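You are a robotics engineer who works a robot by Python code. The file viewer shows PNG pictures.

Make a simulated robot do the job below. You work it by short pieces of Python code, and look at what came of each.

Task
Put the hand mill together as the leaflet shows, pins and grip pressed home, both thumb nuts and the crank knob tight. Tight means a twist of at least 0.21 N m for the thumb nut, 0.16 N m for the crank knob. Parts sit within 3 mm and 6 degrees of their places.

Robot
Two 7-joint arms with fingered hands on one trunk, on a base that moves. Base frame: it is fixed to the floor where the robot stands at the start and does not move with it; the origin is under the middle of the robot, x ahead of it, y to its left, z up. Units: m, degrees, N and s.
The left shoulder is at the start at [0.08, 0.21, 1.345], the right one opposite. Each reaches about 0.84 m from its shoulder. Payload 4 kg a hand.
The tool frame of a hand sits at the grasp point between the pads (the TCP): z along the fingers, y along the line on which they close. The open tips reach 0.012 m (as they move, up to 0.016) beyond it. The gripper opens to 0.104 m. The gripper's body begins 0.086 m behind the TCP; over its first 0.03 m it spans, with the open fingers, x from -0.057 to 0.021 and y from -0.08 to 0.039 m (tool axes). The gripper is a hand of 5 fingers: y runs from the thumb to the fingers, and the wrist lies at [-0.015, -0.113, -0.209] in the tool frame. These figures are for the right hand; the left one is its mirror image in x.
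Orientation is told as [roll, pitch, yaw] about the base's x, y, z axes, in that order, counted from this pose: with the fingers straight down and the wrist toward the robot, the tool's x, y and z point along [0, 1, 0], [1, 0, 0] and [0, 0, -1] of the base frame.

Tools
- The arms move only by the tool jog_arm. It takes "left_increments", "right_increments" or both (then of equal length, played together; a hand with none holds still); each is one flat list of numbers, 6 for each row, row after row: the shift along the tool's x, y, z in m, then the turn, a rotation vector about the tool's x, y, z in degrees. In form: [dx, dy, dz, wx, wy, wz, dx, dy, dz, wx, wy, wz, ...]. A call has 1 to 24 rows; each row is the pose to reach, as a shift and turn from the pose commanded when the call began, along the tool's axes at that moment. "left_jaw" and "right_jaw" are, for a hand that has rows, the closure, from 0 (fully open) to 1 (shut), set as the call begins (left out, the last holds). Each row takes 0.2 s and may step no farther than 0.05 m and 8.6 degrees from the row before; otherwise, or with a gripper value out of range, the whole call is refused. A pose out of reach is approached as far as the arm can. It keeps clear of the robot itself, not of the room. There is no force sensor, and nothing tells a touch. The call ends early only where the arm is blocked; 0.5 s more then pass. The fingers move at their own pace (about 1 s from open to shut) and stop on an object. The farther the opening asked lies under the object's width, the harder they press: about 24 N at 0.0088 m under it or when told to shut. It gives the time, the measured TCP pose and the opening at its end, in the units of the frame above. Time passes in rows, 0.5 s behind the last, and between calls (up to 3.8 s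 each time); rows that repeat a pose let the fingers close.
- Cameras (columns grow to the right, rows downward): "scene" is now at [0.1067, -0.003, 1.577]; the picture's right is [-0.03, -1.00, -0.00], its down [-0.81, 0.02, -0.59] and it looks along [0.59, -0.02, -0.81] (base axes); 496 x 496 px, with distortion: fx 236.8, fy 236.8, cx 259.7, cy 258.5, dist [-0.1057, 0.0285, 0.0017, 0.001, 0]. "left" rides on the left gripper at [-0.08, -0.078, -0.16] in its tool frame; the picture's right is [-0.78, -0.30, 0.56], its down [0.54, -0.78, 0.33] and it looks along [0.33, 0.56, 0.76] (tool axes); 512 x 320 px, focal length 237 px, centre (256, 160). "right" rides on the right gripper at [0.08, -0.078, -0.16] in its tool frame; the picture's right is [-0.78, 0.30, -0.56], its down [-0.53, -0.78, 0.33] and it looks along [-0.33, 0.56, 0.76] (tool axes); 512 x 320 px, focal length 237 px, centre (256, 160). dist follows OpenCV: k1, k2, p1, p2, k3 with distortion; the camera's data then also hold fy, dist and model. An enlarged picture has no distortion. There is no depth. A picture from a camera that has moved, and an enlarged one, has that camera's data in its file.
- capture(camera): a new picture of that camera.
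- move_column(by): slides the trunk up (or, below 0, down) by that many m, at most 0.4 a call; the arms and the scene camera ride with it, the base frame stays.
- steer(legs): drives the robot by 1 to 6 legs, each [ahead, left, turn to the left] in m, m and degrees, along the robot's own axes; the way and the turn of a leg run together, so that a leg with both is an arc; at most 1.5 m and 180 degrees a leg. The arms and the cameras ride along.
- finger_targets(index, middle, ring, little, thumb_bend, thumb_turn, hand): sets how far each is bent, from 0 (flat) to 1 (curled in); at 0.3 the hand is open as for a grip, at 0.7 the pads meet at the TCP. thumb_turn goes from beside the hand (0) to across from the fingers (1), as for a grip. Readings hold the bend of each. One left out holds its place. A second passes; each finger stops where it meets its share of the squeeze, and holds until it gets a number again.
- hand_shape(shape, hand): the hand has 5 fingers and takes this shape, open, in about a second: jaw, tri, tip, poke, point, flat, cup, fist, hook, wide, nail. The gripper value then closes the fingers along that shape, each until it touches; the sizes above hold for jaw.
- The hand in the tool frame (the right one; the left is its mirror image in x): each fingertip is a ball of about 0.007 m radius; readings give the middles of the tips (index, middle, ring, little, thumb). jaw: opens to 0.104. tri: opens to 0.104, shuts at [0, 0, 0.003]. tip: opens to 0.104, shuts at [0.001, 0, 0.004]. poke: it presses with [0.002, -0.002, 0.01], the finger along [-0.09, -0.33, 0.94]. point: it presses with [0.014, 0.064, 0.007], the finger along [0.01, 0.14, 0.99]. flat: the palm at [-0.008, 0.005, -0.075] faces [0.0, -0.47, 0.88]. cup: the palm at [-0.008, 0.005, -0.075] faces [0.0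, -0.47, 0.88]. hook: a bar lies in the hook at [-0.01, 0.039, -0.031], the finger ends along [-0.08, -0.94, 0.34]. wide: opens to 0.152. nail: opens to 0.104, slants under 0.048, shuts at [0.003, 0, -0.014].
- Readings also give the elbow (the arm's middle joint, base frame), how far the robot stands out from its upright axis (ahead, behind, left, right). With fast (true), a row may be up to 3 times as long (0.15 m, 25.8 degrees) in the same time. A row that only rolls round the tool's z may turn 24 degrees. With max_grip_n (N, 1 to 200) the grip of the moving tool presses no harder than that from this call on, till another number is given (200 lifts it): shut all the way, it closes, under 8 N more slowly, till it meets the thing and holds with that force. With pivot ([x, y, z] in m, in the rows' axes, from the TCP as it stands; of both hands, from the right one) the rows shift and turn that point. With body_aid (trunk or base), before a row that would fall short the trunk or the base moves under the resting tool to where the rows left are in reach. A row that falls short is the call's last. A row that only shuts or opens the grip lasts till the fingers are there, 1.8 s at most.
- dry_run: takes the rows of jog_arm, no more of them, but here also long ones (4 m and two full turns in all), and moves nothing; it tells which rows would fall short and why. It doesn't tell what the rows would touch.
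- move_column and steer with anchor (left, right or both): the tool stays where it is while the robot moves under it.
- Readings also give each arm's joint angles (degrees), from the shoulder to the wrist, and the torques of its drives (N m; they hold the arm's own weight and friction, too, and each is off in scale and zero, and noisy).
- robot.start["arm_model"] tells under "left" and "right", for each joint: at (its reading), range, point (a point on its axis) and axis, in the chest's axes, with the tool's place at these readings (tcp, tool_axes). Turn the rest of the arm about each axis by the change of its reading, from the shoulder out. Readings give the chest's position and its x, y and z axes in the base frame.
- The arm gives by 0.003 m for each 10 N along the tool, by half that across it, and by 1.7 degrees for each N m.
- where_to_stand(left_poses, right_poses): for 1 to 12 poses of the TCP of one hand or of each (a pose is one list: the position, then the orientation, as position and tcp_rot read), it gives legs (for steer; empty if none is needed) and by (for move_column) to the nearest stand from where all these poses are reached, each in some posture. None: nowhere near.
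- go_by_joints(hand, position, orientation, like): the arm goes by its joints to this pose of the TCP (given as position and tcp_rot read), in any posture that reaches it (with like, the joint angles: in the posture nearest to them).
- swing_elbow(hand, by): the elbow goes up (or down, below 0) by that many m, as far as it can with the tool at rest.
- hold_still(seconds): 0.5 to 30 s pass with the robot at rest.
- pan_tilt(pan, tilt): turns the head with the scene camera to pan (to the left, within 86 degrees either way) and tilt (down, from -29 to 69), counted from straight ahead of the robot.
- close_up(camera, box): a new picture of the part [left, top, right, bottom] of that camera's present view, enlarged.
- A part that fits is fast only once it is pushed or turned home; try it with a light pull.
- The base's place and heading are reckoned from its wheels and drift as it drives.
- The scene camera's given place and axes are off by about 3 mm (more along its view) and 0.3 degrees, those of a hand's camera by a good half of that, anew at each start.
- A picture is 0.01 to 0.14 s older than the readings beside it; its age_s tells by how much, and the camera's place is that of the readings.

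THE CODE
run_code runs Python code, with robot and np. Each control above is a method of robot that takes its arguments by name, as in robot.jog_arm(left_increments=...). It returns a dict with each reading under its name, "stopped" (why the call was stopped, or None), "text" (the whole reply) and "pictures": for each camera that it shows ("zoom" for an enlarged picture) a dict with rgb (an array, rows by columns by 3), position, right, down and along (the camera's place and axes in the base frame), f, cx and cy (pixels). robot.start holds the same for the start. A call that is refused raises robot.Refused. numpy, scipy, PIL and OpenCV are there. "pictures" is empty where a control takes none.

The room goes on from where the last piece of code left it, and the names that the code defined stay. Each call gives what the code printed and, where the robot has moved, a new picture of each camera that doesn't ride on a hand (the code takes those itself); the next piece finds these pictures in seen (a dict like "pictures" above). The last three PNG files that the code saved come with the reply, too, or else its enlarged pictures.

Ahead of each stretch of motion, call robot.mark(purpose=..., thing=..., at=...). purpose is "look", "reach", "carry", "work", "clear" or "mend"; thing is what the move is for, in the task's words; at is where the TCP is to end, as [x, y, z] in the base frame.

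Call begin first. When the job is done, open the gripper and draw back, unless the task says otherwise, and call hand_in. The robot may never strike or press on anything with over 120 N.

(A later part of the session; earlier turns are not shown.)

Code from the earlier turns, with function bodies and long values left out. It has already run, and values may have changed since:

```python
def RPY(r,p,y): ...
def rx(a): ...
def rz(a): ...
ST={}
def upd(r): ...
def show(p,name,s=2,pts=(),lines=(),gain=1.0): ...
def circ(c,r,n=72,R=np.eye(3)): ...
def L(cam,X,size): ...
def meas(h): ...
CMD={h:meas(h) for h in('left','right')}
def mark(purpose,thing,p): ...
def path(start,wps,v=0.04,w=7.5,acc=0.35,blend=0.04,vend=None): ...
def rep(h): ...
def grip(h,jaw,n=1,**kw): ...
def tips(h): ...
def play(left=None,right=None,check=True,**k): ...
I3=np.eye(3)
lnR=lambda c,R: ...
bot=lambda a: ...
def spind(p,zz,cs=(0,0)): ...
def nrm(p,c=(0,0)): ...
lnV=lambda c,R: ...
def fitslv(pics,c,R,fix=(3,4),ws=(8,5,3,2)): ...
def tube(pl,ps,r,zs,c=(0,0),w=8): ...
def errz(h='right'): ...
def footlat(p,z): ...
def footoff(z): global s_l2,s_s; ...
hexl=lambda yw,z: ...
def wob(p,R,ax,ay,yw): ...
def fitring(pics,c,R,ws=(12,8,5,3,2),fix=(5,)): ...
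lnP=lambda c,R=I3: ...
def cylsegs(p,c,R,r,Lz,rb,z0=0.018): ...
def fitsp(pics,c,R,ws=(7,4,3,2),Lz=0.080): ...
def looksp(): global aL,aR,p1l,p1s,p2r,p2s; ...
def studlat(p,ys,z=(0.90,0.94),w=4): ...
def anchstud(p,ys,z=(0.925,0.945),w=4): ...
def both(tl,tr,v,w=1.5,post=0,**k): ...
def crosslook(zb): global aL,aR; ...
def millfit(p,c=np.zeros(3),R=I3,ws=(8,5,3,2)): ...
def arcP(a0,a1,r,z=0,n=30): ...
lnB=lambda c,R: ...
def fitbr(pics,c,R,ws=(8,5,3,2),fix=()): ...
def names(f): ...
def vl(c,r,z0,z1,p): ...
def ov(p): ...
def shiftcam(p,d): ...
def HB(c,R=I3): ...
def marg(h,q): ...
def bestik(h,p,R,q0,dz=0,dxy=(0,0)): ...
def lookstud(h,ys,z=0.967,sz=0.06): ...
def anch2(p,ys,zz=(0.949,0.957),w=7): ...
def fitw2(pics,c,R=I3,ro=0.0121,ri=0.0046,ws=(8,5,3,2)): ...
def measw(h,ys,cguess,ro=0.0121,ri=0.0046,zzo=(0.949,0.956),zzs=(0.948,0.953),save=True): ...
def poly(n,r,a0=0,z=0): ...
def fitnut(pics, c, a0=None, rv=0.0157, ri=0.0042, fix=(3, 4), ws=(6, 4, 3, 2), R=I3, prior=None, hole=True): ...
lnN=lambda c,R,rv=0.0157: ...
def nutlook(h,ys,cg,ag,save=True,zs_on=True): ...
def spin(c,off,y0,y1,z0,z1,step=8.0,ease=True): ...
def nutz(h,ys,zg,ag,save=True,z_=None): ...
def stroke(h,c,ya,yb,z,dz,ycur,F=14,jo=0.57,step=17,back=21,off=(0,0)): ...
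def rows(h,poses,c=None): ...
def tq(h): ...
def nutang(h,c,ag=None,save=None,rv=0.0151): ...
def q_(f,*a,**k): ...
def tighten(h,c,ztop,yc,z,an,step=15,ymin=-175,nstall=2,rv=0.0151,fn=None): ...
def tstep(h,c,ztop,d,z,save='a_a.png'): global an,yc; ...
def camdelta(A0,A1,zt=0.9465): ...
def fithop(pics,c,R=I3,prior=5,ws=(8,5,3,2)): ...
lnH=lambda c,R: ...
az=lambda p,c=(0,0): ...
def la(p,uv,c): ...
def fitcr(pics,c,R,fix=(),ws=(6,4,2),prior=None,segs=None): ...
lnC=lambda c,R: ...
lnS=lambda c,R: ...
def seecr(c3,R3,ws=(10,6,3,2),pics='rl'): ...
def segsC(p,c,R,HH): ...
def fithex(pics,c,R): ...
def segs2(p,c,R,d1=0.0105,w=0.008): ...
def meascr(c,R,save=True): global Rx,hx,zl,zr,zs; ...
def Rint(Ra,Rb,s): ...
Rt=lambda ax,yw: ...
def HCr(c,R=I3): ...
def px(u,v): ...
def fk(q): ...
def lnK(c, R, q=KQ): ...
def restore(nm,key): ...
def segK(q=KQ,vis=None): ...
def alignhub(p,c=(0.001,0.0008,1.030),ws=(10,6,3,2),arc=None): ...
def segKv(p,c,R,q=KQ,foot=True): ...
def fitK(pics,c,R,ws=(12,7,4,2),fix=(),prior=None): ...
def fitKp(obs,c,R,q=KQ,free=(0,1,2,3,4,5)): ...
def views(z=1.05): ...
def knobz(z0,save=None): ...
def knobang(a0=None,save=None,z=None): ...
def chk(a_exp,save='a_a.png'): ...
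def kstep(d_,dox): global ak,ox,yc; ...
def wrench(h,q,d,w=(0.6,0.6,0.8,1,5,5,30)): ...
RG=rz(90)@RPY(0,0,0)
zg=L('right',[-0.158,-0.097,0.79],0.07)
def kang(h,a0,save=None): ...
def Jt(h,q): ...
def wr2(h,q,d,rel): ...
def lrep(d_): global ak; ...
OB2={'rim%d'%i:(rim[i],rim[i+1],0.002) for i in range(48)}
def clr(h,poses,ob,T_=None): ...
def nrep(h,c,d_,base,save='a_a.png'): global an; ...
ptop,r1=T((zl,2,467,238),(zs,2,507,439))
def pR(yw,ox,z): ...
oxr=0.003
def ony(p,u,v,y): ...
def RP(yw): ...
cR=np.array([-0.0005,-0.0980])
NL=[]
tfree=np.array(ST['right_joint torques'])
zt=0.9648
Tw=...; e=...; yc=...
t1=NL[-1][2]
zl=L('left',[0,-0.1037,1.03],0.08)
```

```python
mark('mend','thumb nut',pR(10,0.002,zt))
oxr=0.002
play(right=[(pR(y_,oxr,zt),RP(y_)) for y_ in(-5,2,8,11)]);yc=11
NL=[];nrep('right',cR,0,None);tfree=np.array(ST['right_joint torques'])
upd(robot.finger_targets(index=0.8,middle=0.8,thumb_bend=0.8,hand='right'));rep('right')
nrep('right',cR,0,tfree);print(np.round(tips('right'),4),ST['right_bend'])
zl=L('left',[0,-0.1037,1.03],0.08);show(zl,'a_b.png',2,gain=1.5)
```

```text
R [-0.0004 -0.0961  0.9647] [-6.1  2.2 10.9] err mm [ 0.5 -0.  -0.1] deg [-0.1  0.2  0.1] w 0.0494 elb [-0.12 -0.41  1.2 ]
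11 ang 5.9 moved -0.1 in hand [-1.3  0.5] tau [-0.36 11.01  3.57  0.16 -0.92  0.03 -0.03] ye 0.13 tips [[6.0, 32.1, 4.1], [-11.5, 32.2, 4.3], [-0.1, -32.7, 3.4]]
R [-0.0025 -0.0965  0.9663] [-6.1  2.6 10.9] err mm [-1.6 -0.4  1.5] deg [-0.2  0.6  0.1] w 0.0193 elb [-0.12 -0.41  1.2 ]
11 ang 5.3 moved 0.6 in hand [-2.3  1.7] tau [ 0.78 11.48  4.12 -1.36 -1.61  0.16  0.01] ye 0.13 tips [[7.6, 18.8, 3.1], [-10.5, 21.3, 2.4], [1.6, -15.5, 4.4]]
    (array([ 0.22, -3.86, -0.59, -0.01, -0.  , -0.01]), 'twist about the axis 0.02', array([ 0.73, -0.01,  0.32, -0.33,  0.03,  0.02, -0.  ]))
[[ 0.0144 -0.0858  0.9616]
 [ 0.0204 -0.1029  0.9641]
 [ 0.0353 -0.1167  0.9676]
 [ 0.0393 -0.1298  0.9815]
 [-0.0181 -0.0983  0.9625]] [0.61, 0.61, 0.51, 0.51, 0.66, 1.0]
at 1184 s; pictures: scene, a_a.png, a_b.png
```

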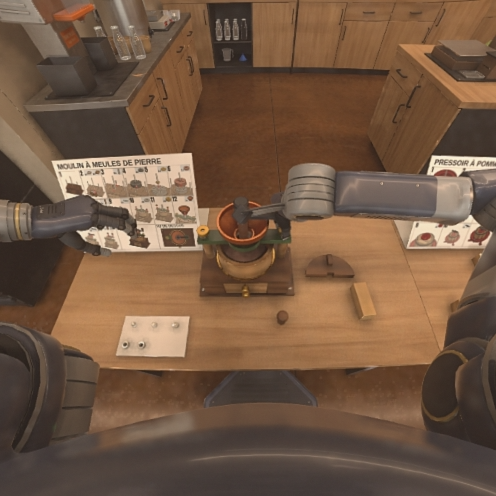

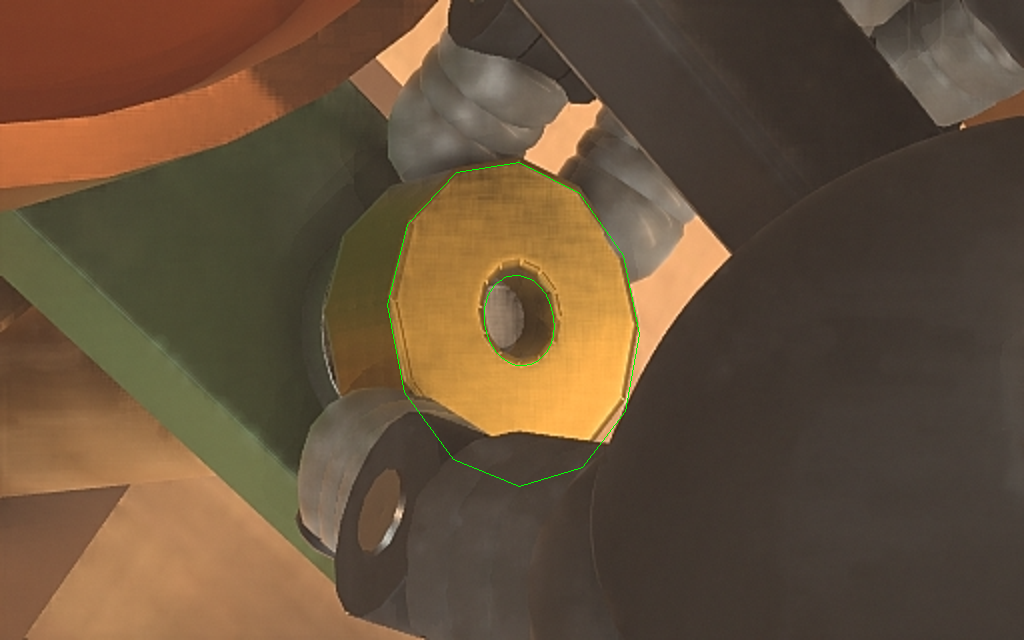

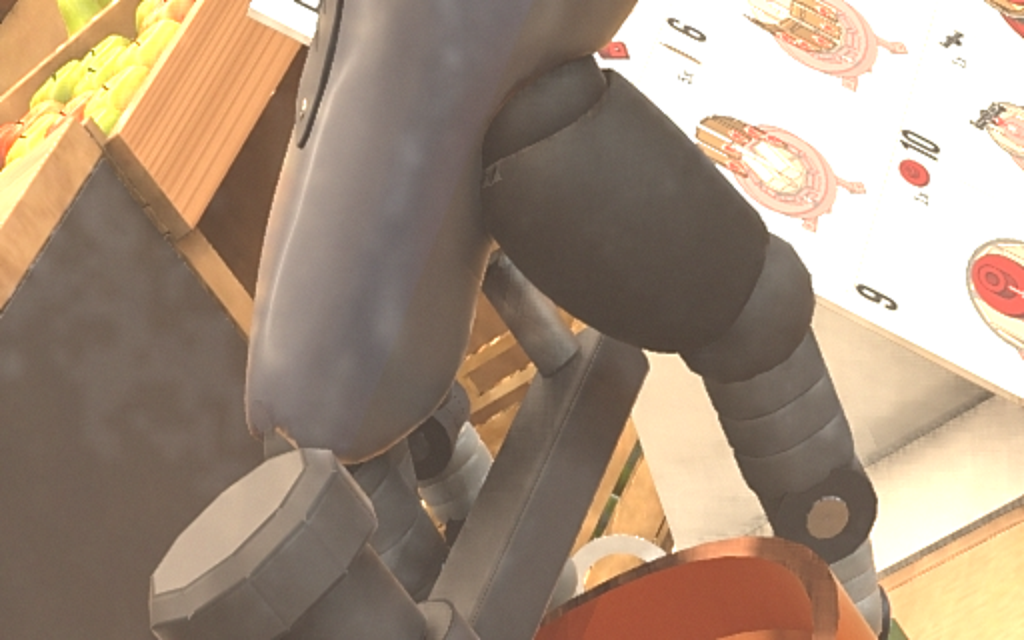

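```python
def pR2(yw,ox,oy,z): return np.r_[cR,z]+rz(yw)@np.array([oy,ox,0])
mark('work','thumb nut',pR(-8,0,zt))
play(right=[(pR2(11,0.002,-0.002,zt),RP(11)),(pR2(8,0.002,-0.003,zt),RP(8)),(pR2(4,0.0012,-0.003,zt),RP(4))]);yc=4
Tw,e=nrep('right',cR,7,tfree);print(ST['right_bend'])
play(right=[(pR2(1,0.0006,-0.003,zt),RP(1)),(pR2(-2,0.0,-0.003,zt),RP(-2))]);yc=-2
Tw,e=nrep('right',cR,6,tfree);print(ST['right_bend'])
```

```text
R [-0.003  -0.0937  0.9658] [-5.8  2.4  4. ] err mm [0.6 3.3 1. ] deg [0.2 0.4 0.2] w 0.0195 elb [-0.11 -0.4   1.2 ]
4 ang 5.9 moved -0.6 in hand [-5.  2.] tau [ 1.54 11.55  3.19 -0.53 -1.31 -0.65 -0.02] ye 0.22 tips [[10.2, 18.6, 2.6], [-12.7, 22.4, 1.5], [-1.1, -13.9, 2.6]]
    (array([ 2.81, -1.28,  0.04,  0.  , -0.  , -0.12]), 'twist about the axis 0.12', array([ 0.56, -0.08, -0.02,  0.17, -0.  ,  0.01,  0.  ]))
[0.61, 0.6, 0.51, 0.51, 0.66, 1.0]
R [-0.0032 -0.0935  0.9658] [-5.9  2.3 -2. ] err mm [0.3 4.4 1. ] deg [0.1 0.3 0.2] w 0.0194 elb [-0.11 -0.39  1.2 ]
-2 ang 4.7 moved 1.2 in hand [-3.6  3.1] tau [ 2.28 12.46  3.2  -0.72 -1.   -0.95 -0.05] ye 0.22 tips [[10.2, 18.6, 2.6], [-11.7, 21.1, 2.0], [-1.7, -14.0, 2.9]]
    (array([ 3.97, -0.05,  0.52, -0.01, -0.  , -0.14]), 'twist about the axis 0.13', array([ 1.06,  0.86,  0.2 , -0.35,  0.04,  0.03, -0.  ]))
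[0.61, 0.61, 0.51, 0.51, 0.66, 1.0]
at 1186 s; pictures: scene, a_a.png
```

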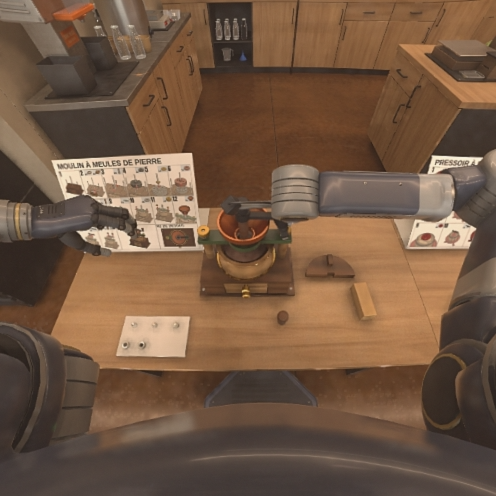

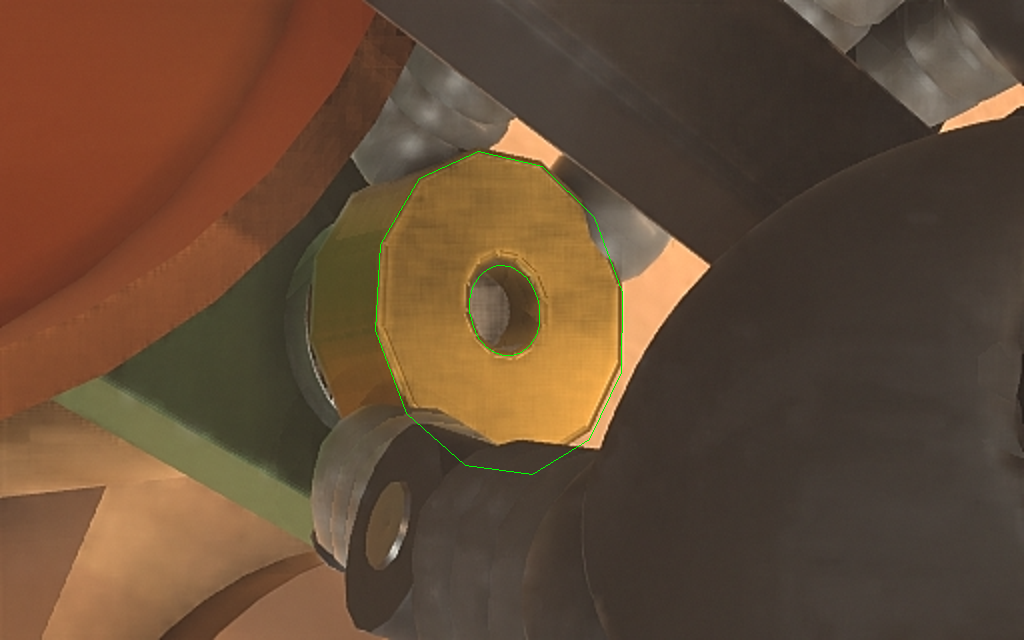

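```python
def RP(yw): return rz(yw)@rx(7)@RPY(0,1.5,0)
zt=0.9660;oxr=0.001;cR=np.array([-0.0003,-0.0984])
Tt=[[0.008,0.018,0.004],[-0.009,0.018,0.004],[-0.0245,-0.007,-0.055],[-0.0367,-0.0084,-0.062],[0,-0.018,0.003]]
corner=np.array([[-0.010,-0.1143,1.010],[0.006,-0.1143,1.010],[-0.010,-0.1143,1.020],[0.006,-0.1143,1.020]])
for yw in(10,0,-9):
    p=pR(yw,oxr,zt);R=RP(yw);print(yw,np.round((corner-p)@R*1000,1).tolist(),np.round(R.T@(ptop-p)*1000,1),clr('right',[(p,R)],OB2,Tt))
mark('mend','thumb nut',pR(10,oxr,zt))
play(right=[CMD['right']]+path(CMD['right'],[(pR(10,oxr,zt+0.0005),RP(10))],0.01,5),rj=0.5);yc=10
NL=[];nrep('right',cR,0,None);tfree=np.array(ST['right_joint torques'])
zl=L('left',[0,-0.1037,1.03],0.08);show(zl,'a_b.png',2,gain=1.5)
```

```text
10 [[-9.5, -13.5, -45.2], [-12.3, 2.2, -45.9], [-8.3, -13.8, -55.1], [-11.0, 2.0, -55.8]] [  2.7  -4.5 -73.9] {'rim': (0.0215, 'f0', 0), 'knob': (0.0639, 'palm', 0), 'pin': (0.0075, 'palm', 0), 'arm': (0.0044, 'f2', 0), 'nutR': (-0.0022, 'thumb', 0)}
0 [[-11.4, -10.9, -45.5], [-11.4, 5.1, -45.9], [-10.2, -11.2, -55.4], [-10.2, 4.8, -55.8]] [  2.3  -3.6 -74. ] {'rim': (0.0272, 'f0', 0), 'knob': (0.068, 'palm', 0), 'pin': (0.007, 'palm', 0), 'arm': (0.004, 'f2', 0), 'nutR': (-0.0023, 'thumb', 0)}
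-9 [[-12.7, -8.3, -45.7], [-10.2, 7.5, -45.8], [-11.5, -8.6, -55.6], [-9.0, 7.3, -55.7]] [  2.1  -2.7 -74. ] {'rim': (0.03, 'thumb', 0), 'knob': (0.0702, 'thumb', 0), 'pin': (0.0065, 'palm', 0), 'arm': (0.0037, 'f2', 0), 'nutR': (-0.0024, 'thumb', 0)}
R [ 0.0004 -0.0972  0.9674] [ 7.1  1.5 10.2] err mm [0.9 0.2 0.9] deg [0.1 0.  0. ] w 0.0525 elb [-0.16 -0.45  1.16]
10 ang 6.3 moved -1.7 in hand [-0.8 -0.4] tau [ 0.97 10.79  3.66  0.41 -0.71  0.37 -0.08] ye 0.03 tips [[5.5, 32.3, 4.3], [-11.2, 33.0, 4.6], [-0.5, -34.0, 3.1]]
at 1188 s; pictures: scene, a_a.png, a_b.png
```

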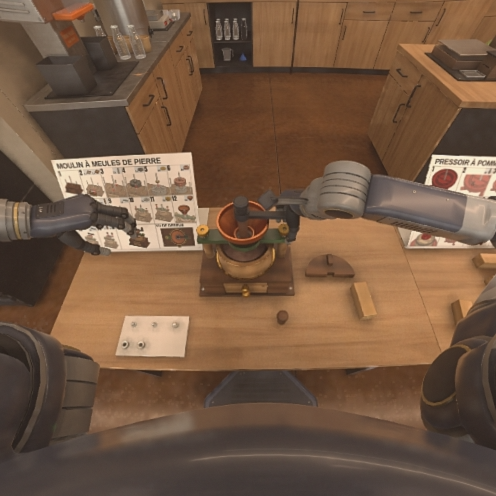

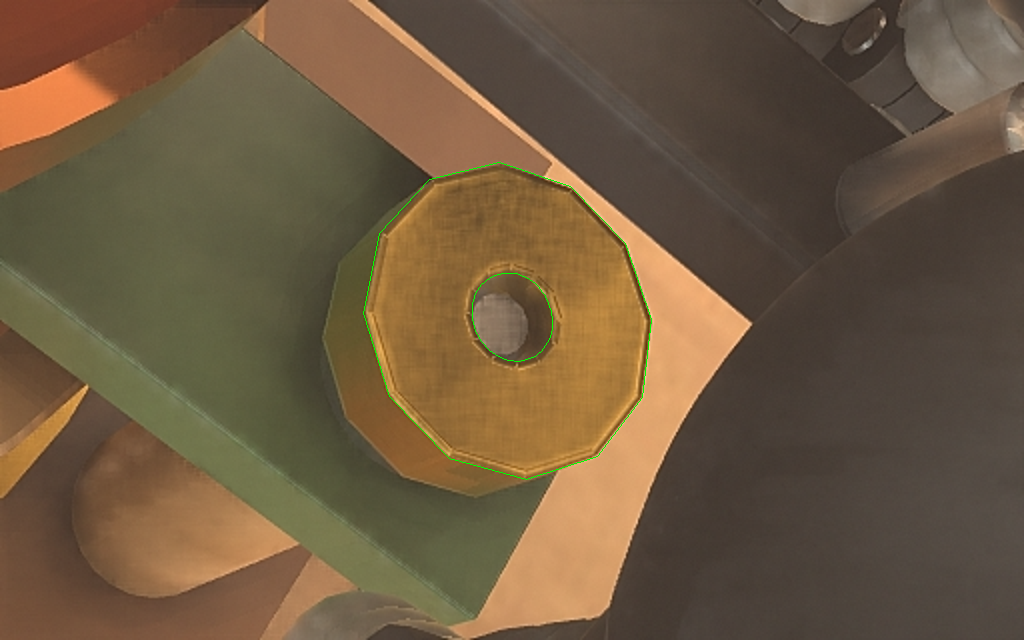

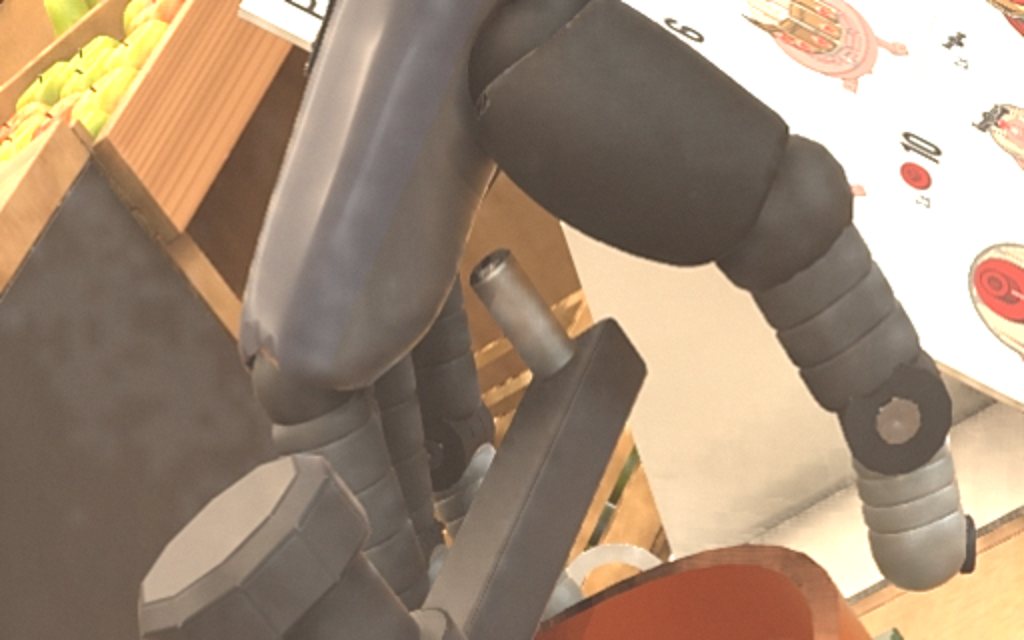

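```python
upd(robot.hand_shape(shape='tri',hand='right'));rep('right')
print(np.array(ST['right_fingertips']),ST['right_bend'],ST['right_joint torques'])
zl=L('left',[0,-0.1037,1.03],0.08);show(zl,'a_b.png',2,gain=1.5)
zn=L('right',[0,-0.105,0.995],0.09);show(zn,'a_a.png',2,gain=1.4)
```

```text
R [ 0.0005 -0.0973  0.9676] [ 7.1  1.5 10.1] err mm [1.  0.1 1.1] deg [ 0.1  0.  -0.1] w 0.102 elb [-0.16 -0.45  1.16]
[[ 0.0089  0.0589  0.0041]
 [-0.0092  0.0587  0.0045]
 [-0.025  -0.0066 -0.0527]
 [-0.037  -0.0087 -0.0585]
 [-0.0001 -0.0585  0.0019]] [0.31, 0.31, 0.93, 0.93, 0.33, 0.97] [-0.15, 10.71, 3.8, 0.15, -0.78, 0.31, -0.01]
at 1189 s; pictures: scene, a_b.png, a_a.png
```

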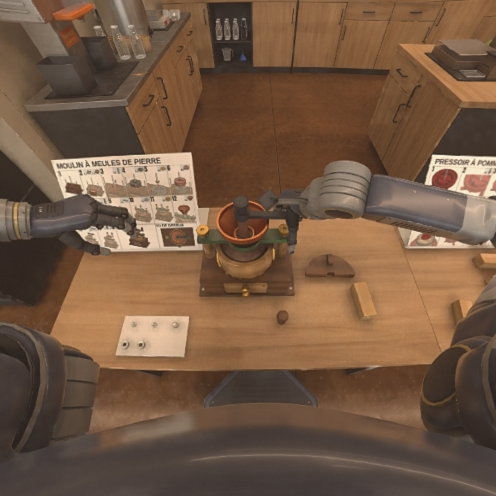

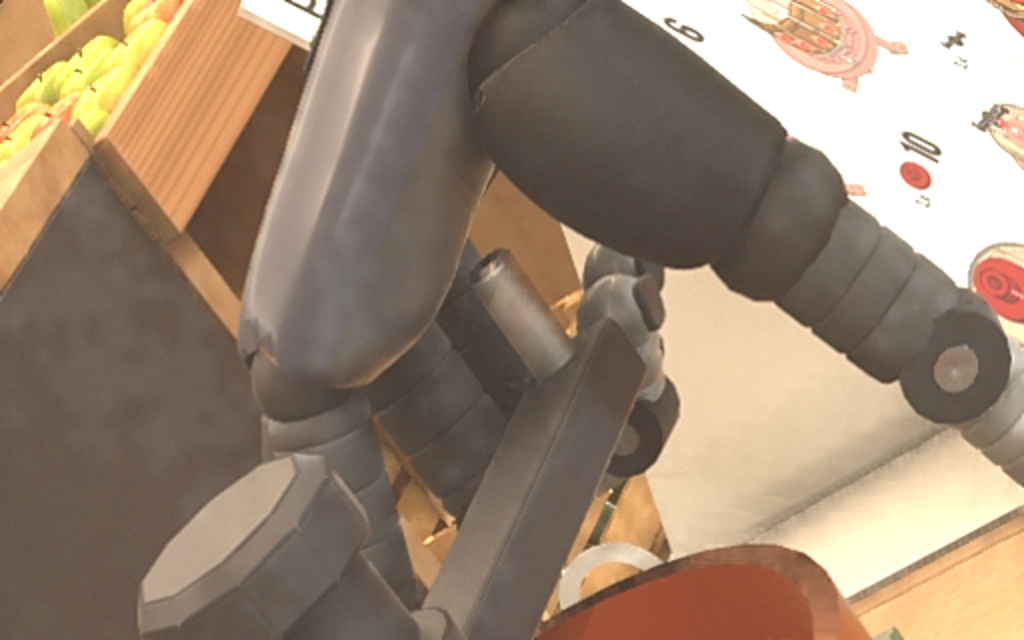

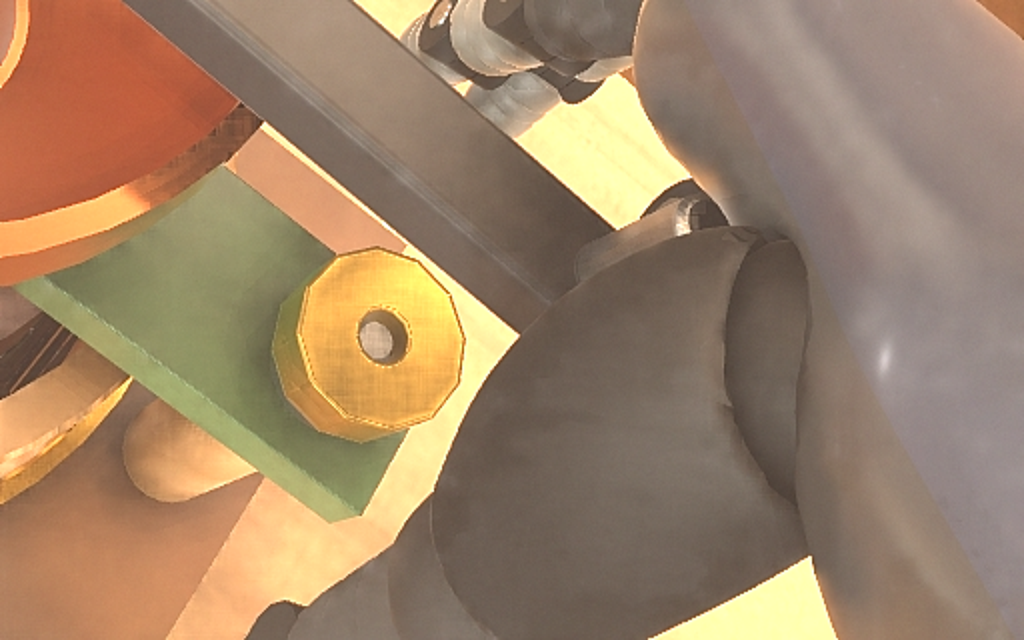

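```python
def RP(yw): return rz(yw)@rx(7)@RPY(0,2,0)
zt=0.9655
mark('work','thumb nut',pR(-8,oxr,zt))
play(right=[(pR(10,oxr,zt),RP(10))]*2,rj=0.56,quiet=True)
tfree=np.array(ST['right_joint torques'])
grip('right',1.0,max_grip_n=200);nrep('right',cR,0,tfree);print(np.round(tips('right'),4),ST['right_bend'])
play(right=[(pR(y_,oxr,zt),RP(y_)) for y_ in(6.5,3)]);yc=3
Tw,e=nrep('right',cR,7,tfree)
play(right=[(pR(-0.5,oxr-0.0005,zt),RP(-0.5)),(pR(-4,oxr-0.001,zt),RP(-4))]);yc=-4
Tw,e=nrep('right',cR,7,tfree)
zl=L('left',[0,-0.1037,1.03],0.08);show(zl,'a_b.png',2,gain=1.5)
```

```text
R [ 0.0007 -0.0979  0.9657] [ 7.3  2.  10.2] err mm [ 1.2 -0.5  0.2] deg [ 0.3  0.1 -0. ] w 0.0208 elb [-0.16 -0.45  1.16]
10 ang -1.1 moved 7.5 in hand [ 0.4 -0.5] tau [ 0.58 10.42  3.69  0.65 -0.45  0.09 -0.08] ye -0.04 tips [[8.7, 17.3, 4.6], [-9.4, 17.2, 4.6], [0.2, -18.1, 3.4]]
    (array([ 0.76,  2.47,  1.16, -0.01, -0.  , -0.06]), 'twist about the axis 0.06', array([-0.03,  0.32,  0.34, -0.44,  0.04,  0.  , -0.  ]))
[[ 0.016  -0.0858  0.9616]
 [ 0.019  -0.1035  0.9593]
 [ 0.0011 -0.1301  1.0223]
 [ 0.0032 -0.1411  1.0267]
 [-0.0173 -0.1005  0.963 ]] [0.62, 0.62, 0.98, 0.99, 0.62, 1.0]
R [ 0.0012 -0.0967  0.9665] [7.3 2.  3.5] err mm [1.6 0.7 1. ] deg [0.3 0.  0.3] w 0.0186 elb [-0.15 -0.44  1.17]
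3 ang -1.8 moved 0.7 in hand [-2.  -1.6] tau [ 1.04 10.91  3.61 -0.22 -1.18 -0.24 -0.03] ye 0.26 tips [[8.9, 15.1, 4.5], [-8.2, 18.8, 4.6], [-2.5, -18.1, 1.8]]
    (array([ 2.5 , -0.6 ,  1.54,  0.  ,  0.  , -0.15]), 'twist about the axis 0.16', array([-0.6 ,  0.13,  0.06,  0.01, -0.01, -0.01,  0.  ]))
R [ 0.0002 -0.0969  0.9662] [ 7.3  1.9 -3.5] err mm [0.5 1.5 0.7] deg [ 0.3 -0.1  0.3] w 0.0178 elb [-0.14 -0.43  1.17]
-4 ang 5.6 moved -7.4 in hand [0.5 0.2] tau [ 2.88 11.18  3.29 -0.25 -1.06 -0.66 -0.02] ye 0.26 tips [[9.4, 15.9, 4.7], [-8.2, 18.8, 4.6], [-2.8, -16.8, 1.7]]
    (array([ 4.02, -0.24,  1.99, -0.  , -0.  , -0.23]), 'twist about the axis 0.23', array([ 0.67,  0.3 ,  0.05, -0.01,  0.01,  0.01,  0.  ]))
at 1194 s; pictures: scene, a_a.png, a_b.png
```

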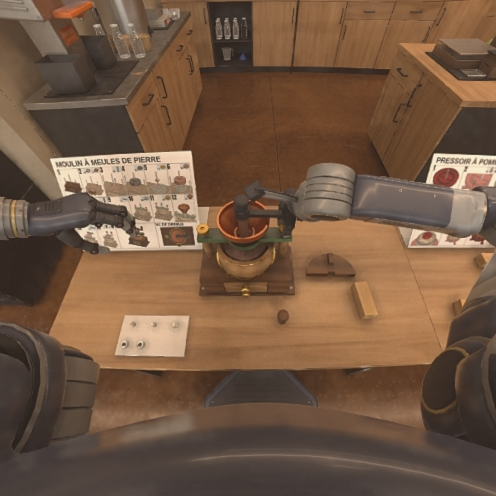

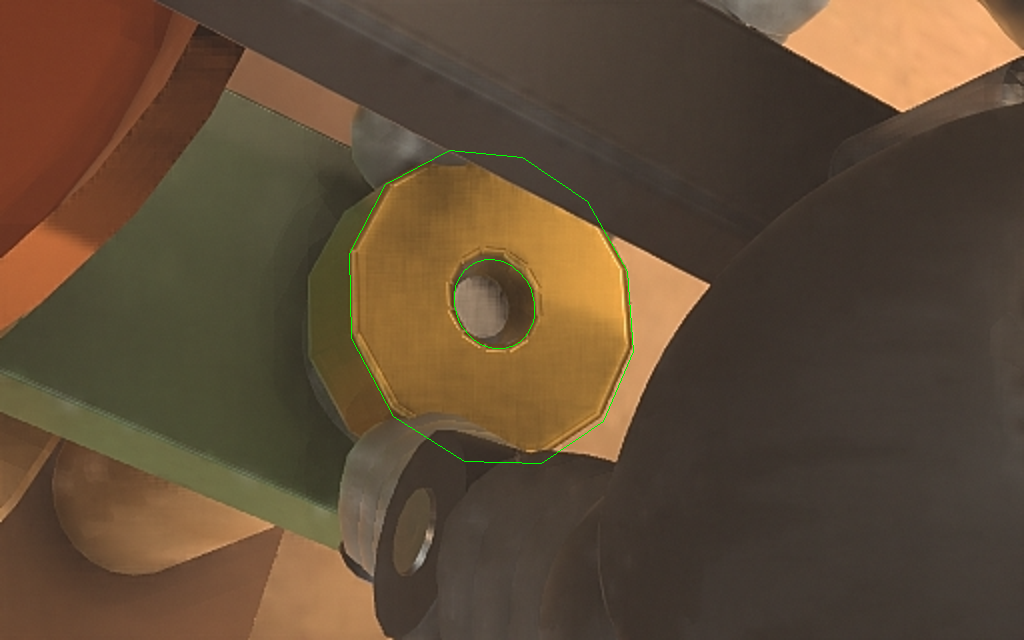

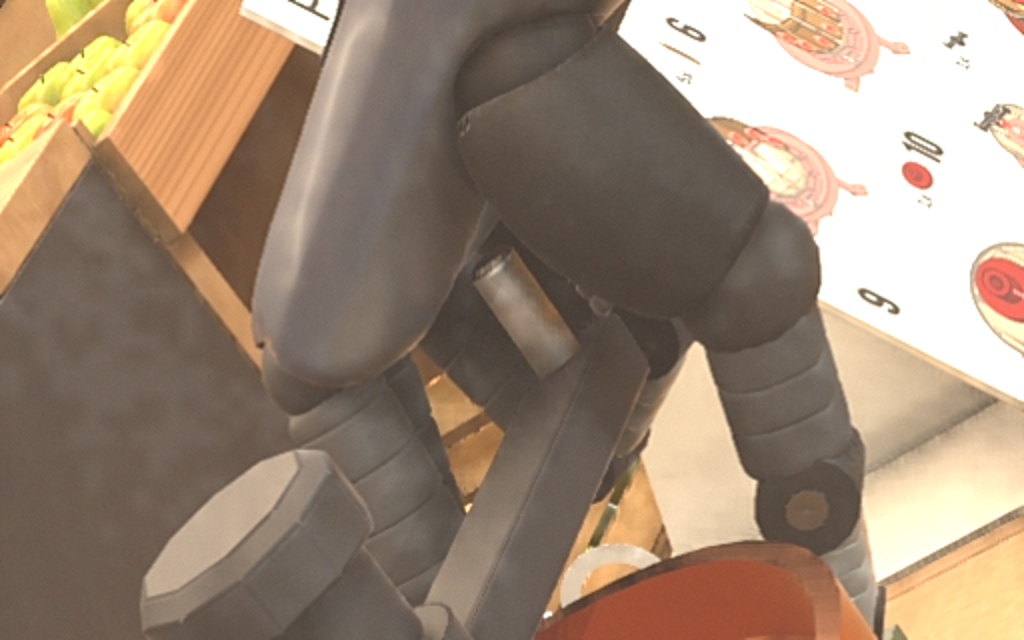

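```python
play(right=[(pR(-7,oxr-0.0017,zt),RP(-7)),(pR(-10,oxr-0.0025,zt),RP(-10))]);yc=-10
Tw,e=nrep('right',cR,0,tfree)
zl=L('left',[0,-0.1037,1.03],0.08);show(zl,'a_b.png',2,gain=1.5)
```

```text
R [-0.0009 -0.098   0.9668] [ 7.3  1.9 -8.8] err mm [-0.3  1.9  1.3] deg [ 0.3 -0.1  1. ] w 0.0177 elb [-0.13 -0.42  1.17]
-10 ang 4.7 moved 0.9 in hand [0.5 1.6] tau [ 3.12 11.62  3.06 -0.62 -1.2  -0.97  0.06] ye 0.96 tips [[11.3, 16.4, 4.4], [-8.9, 18.9, 4.5], [-2.8, -16.8, 1.7]]
    (array([ 4.79, -1.42,  2.14, -0.  , -0.  , -0.34]), 'twist about the axis 0.33', array([ 0.35,  0.54, -0.07,  0.04,  0.01,  0.01,  0.  ]))
at 1194 s; pictures: scene, a_a.png, a_b.png
```

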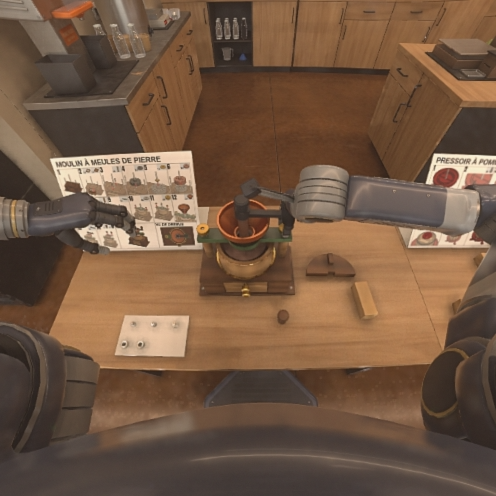

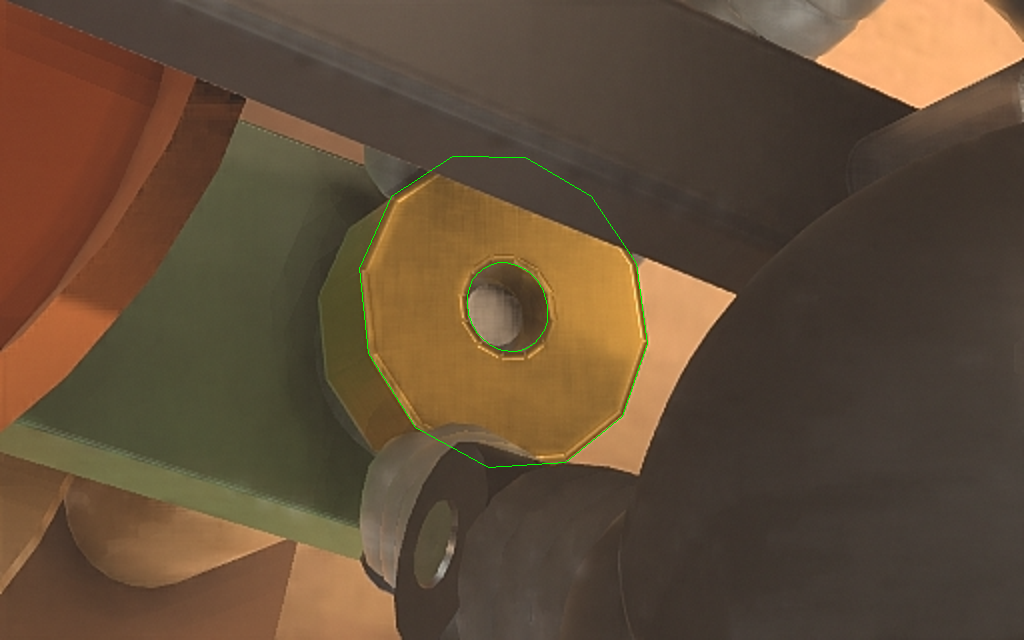

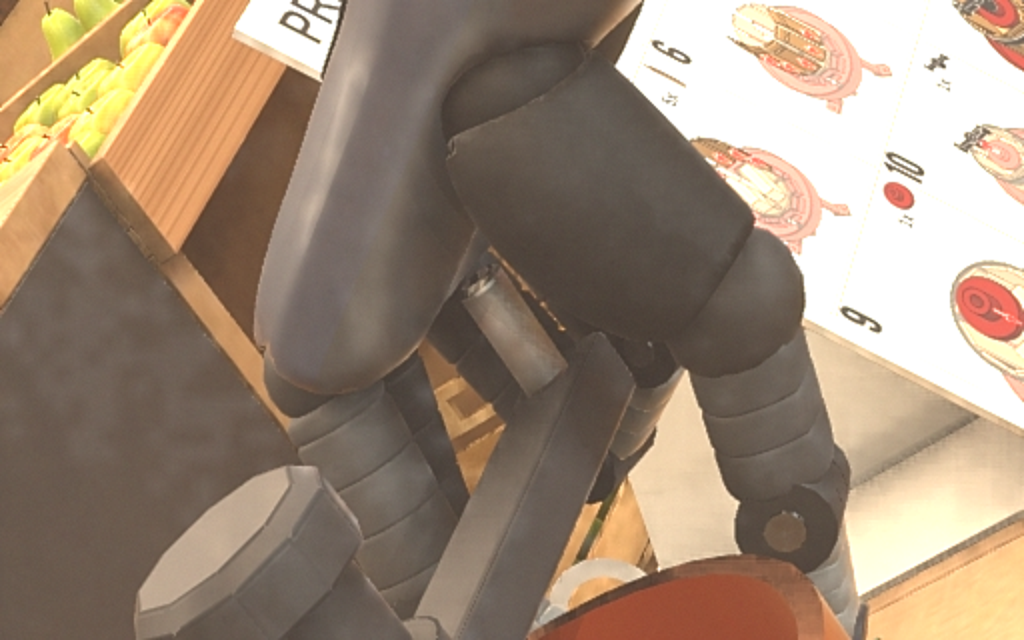

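```python
play(right=[(pR(-12,oxr-0.003,zt),RP(-12)),(pR(-14,oxr-0.0035,zt),RP(-14))]);yc=-14
Tw,e=nrep('right',cR,0,tfree)
mark('clear','thumb nut',pR(0,oxr,1.09))
play(right=[CMD['right']],rj=0.5)
nrep('right',cR,0,None,'a_a.png');t1=NL[-1][2]
for l in NL[1:-1]:
    f_=(10-l[0])/(10-yc);print(l[0],np.round(l[2]-(tfree*(1-f_)+t1*f_),2),wr2('right',l[3],l[2]-(tfree*(1-f_)+t1*f_),l[4])[:2])
zl=L('left',[0,-0.1037,1.03],0.08);show(zl,'a_b.png',2,gain=1.5)
```

```text
R [ 0.     -0.0972  0.9666] [  7.2   2.1 -12.9] err mm [0.9 3.7 1.1] deg [0.2 0.1 0.9] w 0.0177 elb [-0.13 -0.42  1.17]
-14 ang 3.2 moved 1.5 in hand [-0.4  0.1] tau [ 4.38 12.02  2.78 -0.3  -1.09 -1.44  0.03] ye 0.87 tips [[11.5, 15.8, 4.0], [-8.9, 18.9, 4.5], [-3.0, -15.9, 1.3]]
    (array([ 6.68, -1.03,  3.43,  0.  , -0.  , -0.38]), 'twist about the axis 0.38', array([ 1.03,  0.7 , -0.17,  0.24,  0.  ,  0.02,  0.  ]))
R [ 0.     -0.1019  0.9657] [  6.9   2.3 -13.8] err mm [ 0.9 -1.   0.2] deg [-0.   0.3 -0. ] w 0.0521 elb [-0.13 -0.42  1.17]
-14 ang 3.4 moved -0.1 in hand [ 4.5 -2.1] tau [ 0.   10.75  3.69  0.29 -0.87  0.04 -0.09] ye -0.02 tips [[8.7, 33.6, 3.3], [-9.0, 32.7, 4.5], [-0.6, -33.8, 2.8]]
10 [ 0.19  0.34  0.22  0.08  0.34 -0.29  0.  ] (array([ 0.76,  2.47,  1.16, -0.01, -0.  , -0.06]), 'twist about the axis 0.06')
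3 [ 0.76  0.63  0.08 -0.71 -0.37 -0.52  0.05] (array([ 2.1 , -0.76,  1.16,  0.  ,  0.  , -0.13]), 'twist about the axis 0.13')
-4 [ 2.72  0.71 -0.31 -0.66 -0.22 -0.84  0.07] (array([ 3.23, -0.45,  1.19, -0.  , -0.  , -0.2 ]), 'twist about the axis 0.20')
-10 [ 3.06  0.98 -0.59 -0.96 -0.34 -1.07  0.15] (array([ 3.68, -1.61,  0.96, -0.  , -0.  , -0.31]), 'twist about the axis 0.30')
-14 [ 4.38  1.27 -0.91 -0.59 -0.22 -1.48  0.12] (array([ 5.39, -1.16,  1.97,  0.  , -0.  , -0.35]), 'twist about the axis 0.35')
at 1197 s; pictures: scene, a_a.png, a_b.png
```

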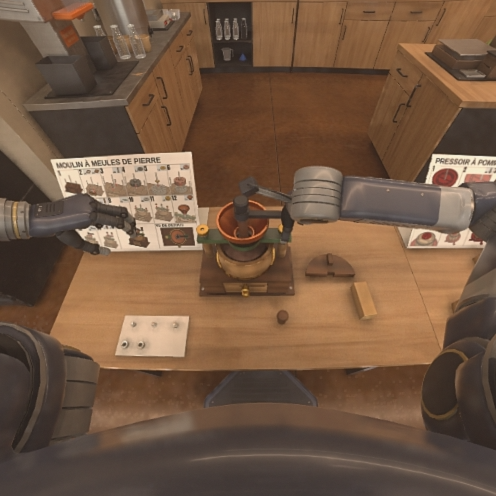

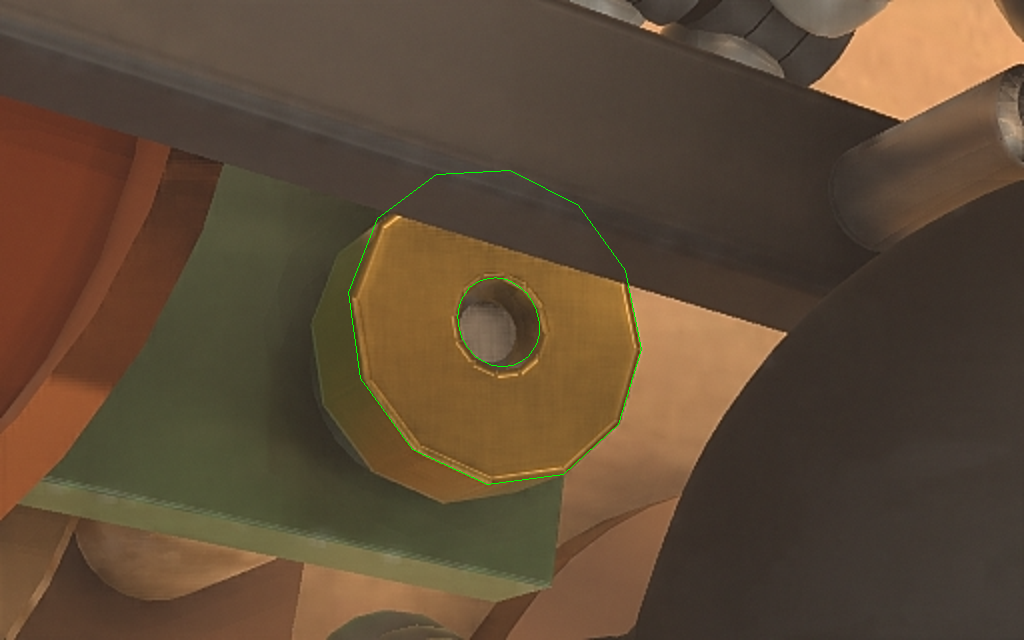

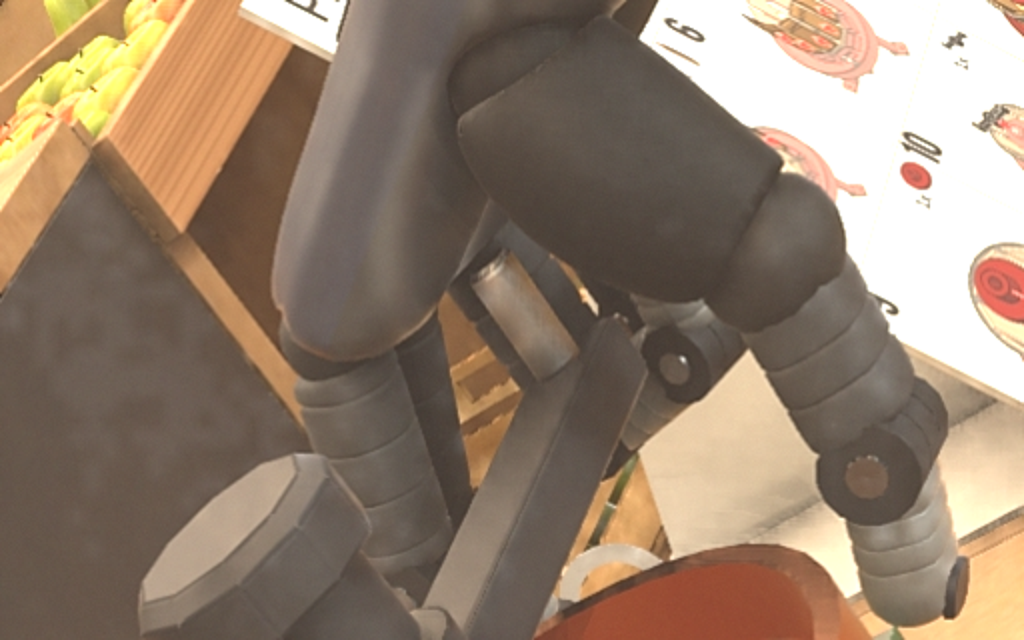

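```python
zl=L('left',[-0.158,-0.097,0.787],0.06)
def lathe(c,R,prof,n=48): return [c+circ([0,0,z_],r_,n)@R.T for r_,z_ in prof]
prof=[(0.011,0),(0.011,0.021),(0.015,0.037),(0.014,0.046),(0.009,0.050)]
gb=np.array([-0.158,-0.097,0.7605])
show(zl,'a_a.png',2,lines=lathe(gb,I3,prof),gain=1.3);show(zg,'a_b.png',2,lines=lathe(gb,I3,prof),gain=1.3);show(zl,'a_c.png',2,gain=1.5)
```

```text
at 1197 s; pictures: a_a.png, a_b.png, a_c.png
```

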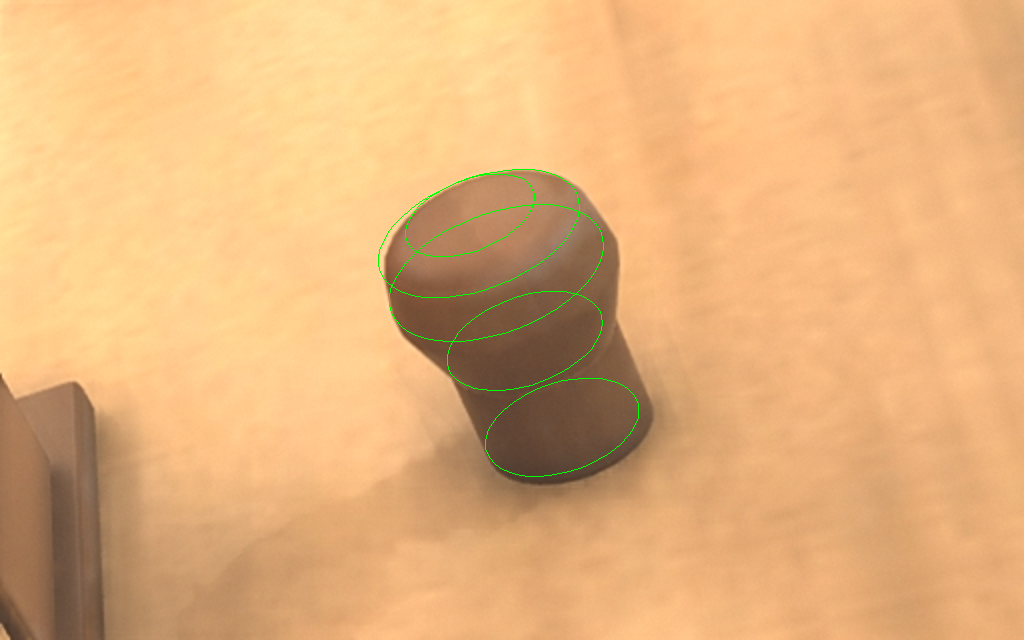

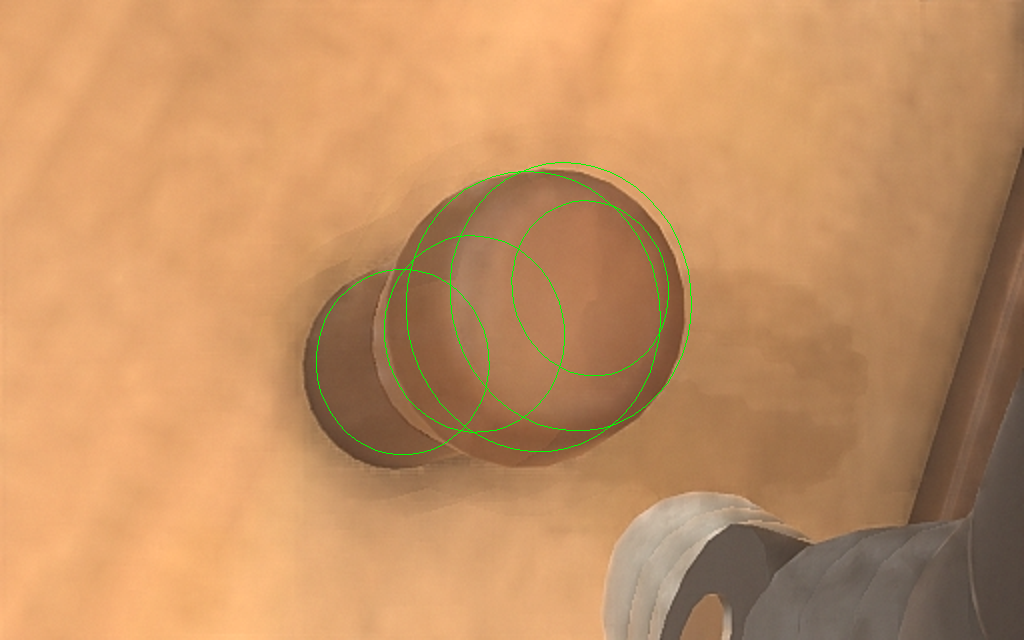

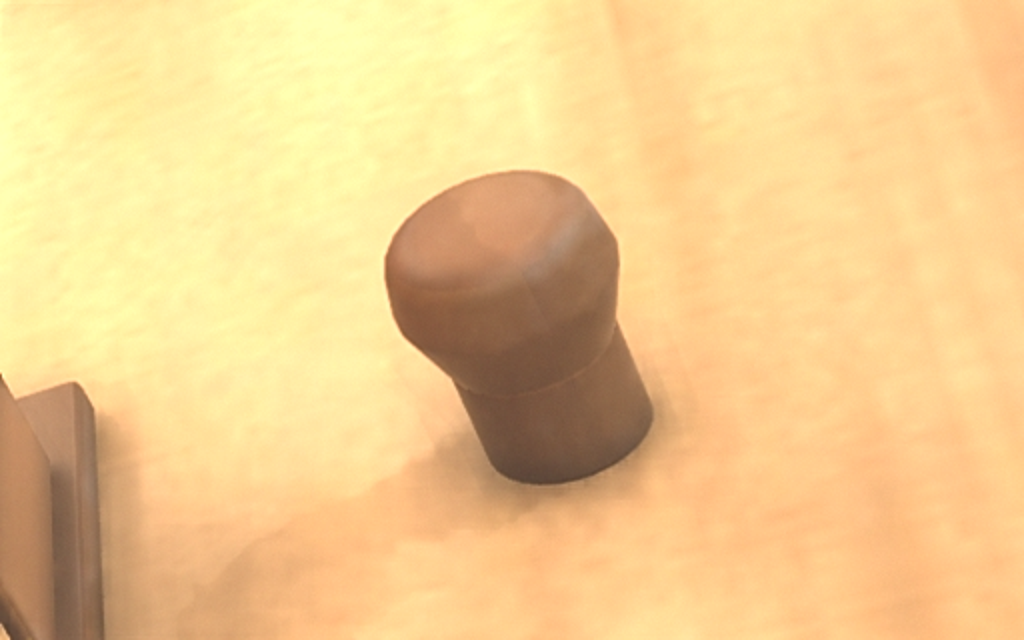

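```python
prof=[(0.0118,0),(0.0118,0.021),(0.0157,0.035),(0.0138,0.046),(0.009,0.050)]
gb=np.array([-0.1588,-0.0977,0.7605])
OB2.update(bridge=([0,-0.1,0.945],[0,0.1,0.945],0.021),post=([0,-0.0977,0.85],[0,-0.0977,0.94],0.012),boxe=([-0.08,-0.12,0.85],[-0.08,0.12,0.85],0.005),boxs=([-0.08,-0.12,0.85],[0.08,-0.12,0.85],0.005))
p,R=CMD['right']
ps=path(CMD['right'],[(p+[0,-0.008,0.014],R),([0,-0.165,0.995],RP(-4)),([-0.09,-0.18,0.965],rz(40)@RPY(0,0,0)),([-0.157,-0.125,0.895],rz(84)@RPY(0,0,0)),([gb[0],gb[1],0.86],RG),([gb[0],gb[1],0.832],RG)],0.033,7.5,blend=0.015)
print(len(ps),clr('right',ps,OB2))
mark('reach','grip',[gb[0],gb[1],0.8035])
play(right=ps,rj=0.52)
zg=L('right',gb+[0,0,0.03],0.07);zl=L('left',gb+[0,0,0.04],0.09);zs=L('scene',gb+[0,0,0.04],0.05)
show(zg,'a_a.png',2,lines=lathe(gb,I3,prof));show(zl,'a_b.png',2,lines=lathe(gb,I3,prof));print(tips('right')[[0,1,4]])
```

```text
20 {'rim': (0.0357, 'thumb', 0), 'knob': (0.0756, 'thumb', 0), 'pin': (0.0126, 'palm', 0), 'arm': (0.0132, 'f2', 0), 'nutR': (0.0153, 'thumb', 0), 'bridge': (0.0132, 'f1', 0), 'post': (0.026, 'thumb', 0), 'boxe': (0.0381, 'f3', 19), 'boxs': (0.0502, 'f3', 19)}
R [-0.1589 -0.0986  0.8337] [ 0.3  0.1 89.9] err mm [-0.1 -0.9  1.7] deg [-0.1  0.3 -0.1] w 0.0492 elb [-0.24 -0.5   1.08]
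[[-0.1687 -0.0669  0.8296]
 [-0.1497 -0.0674  0.8291]
 [-0.1592 -0.1315  0.8303]]
at 1201 s; pictures: scene, a_a.png, a_b.png
```

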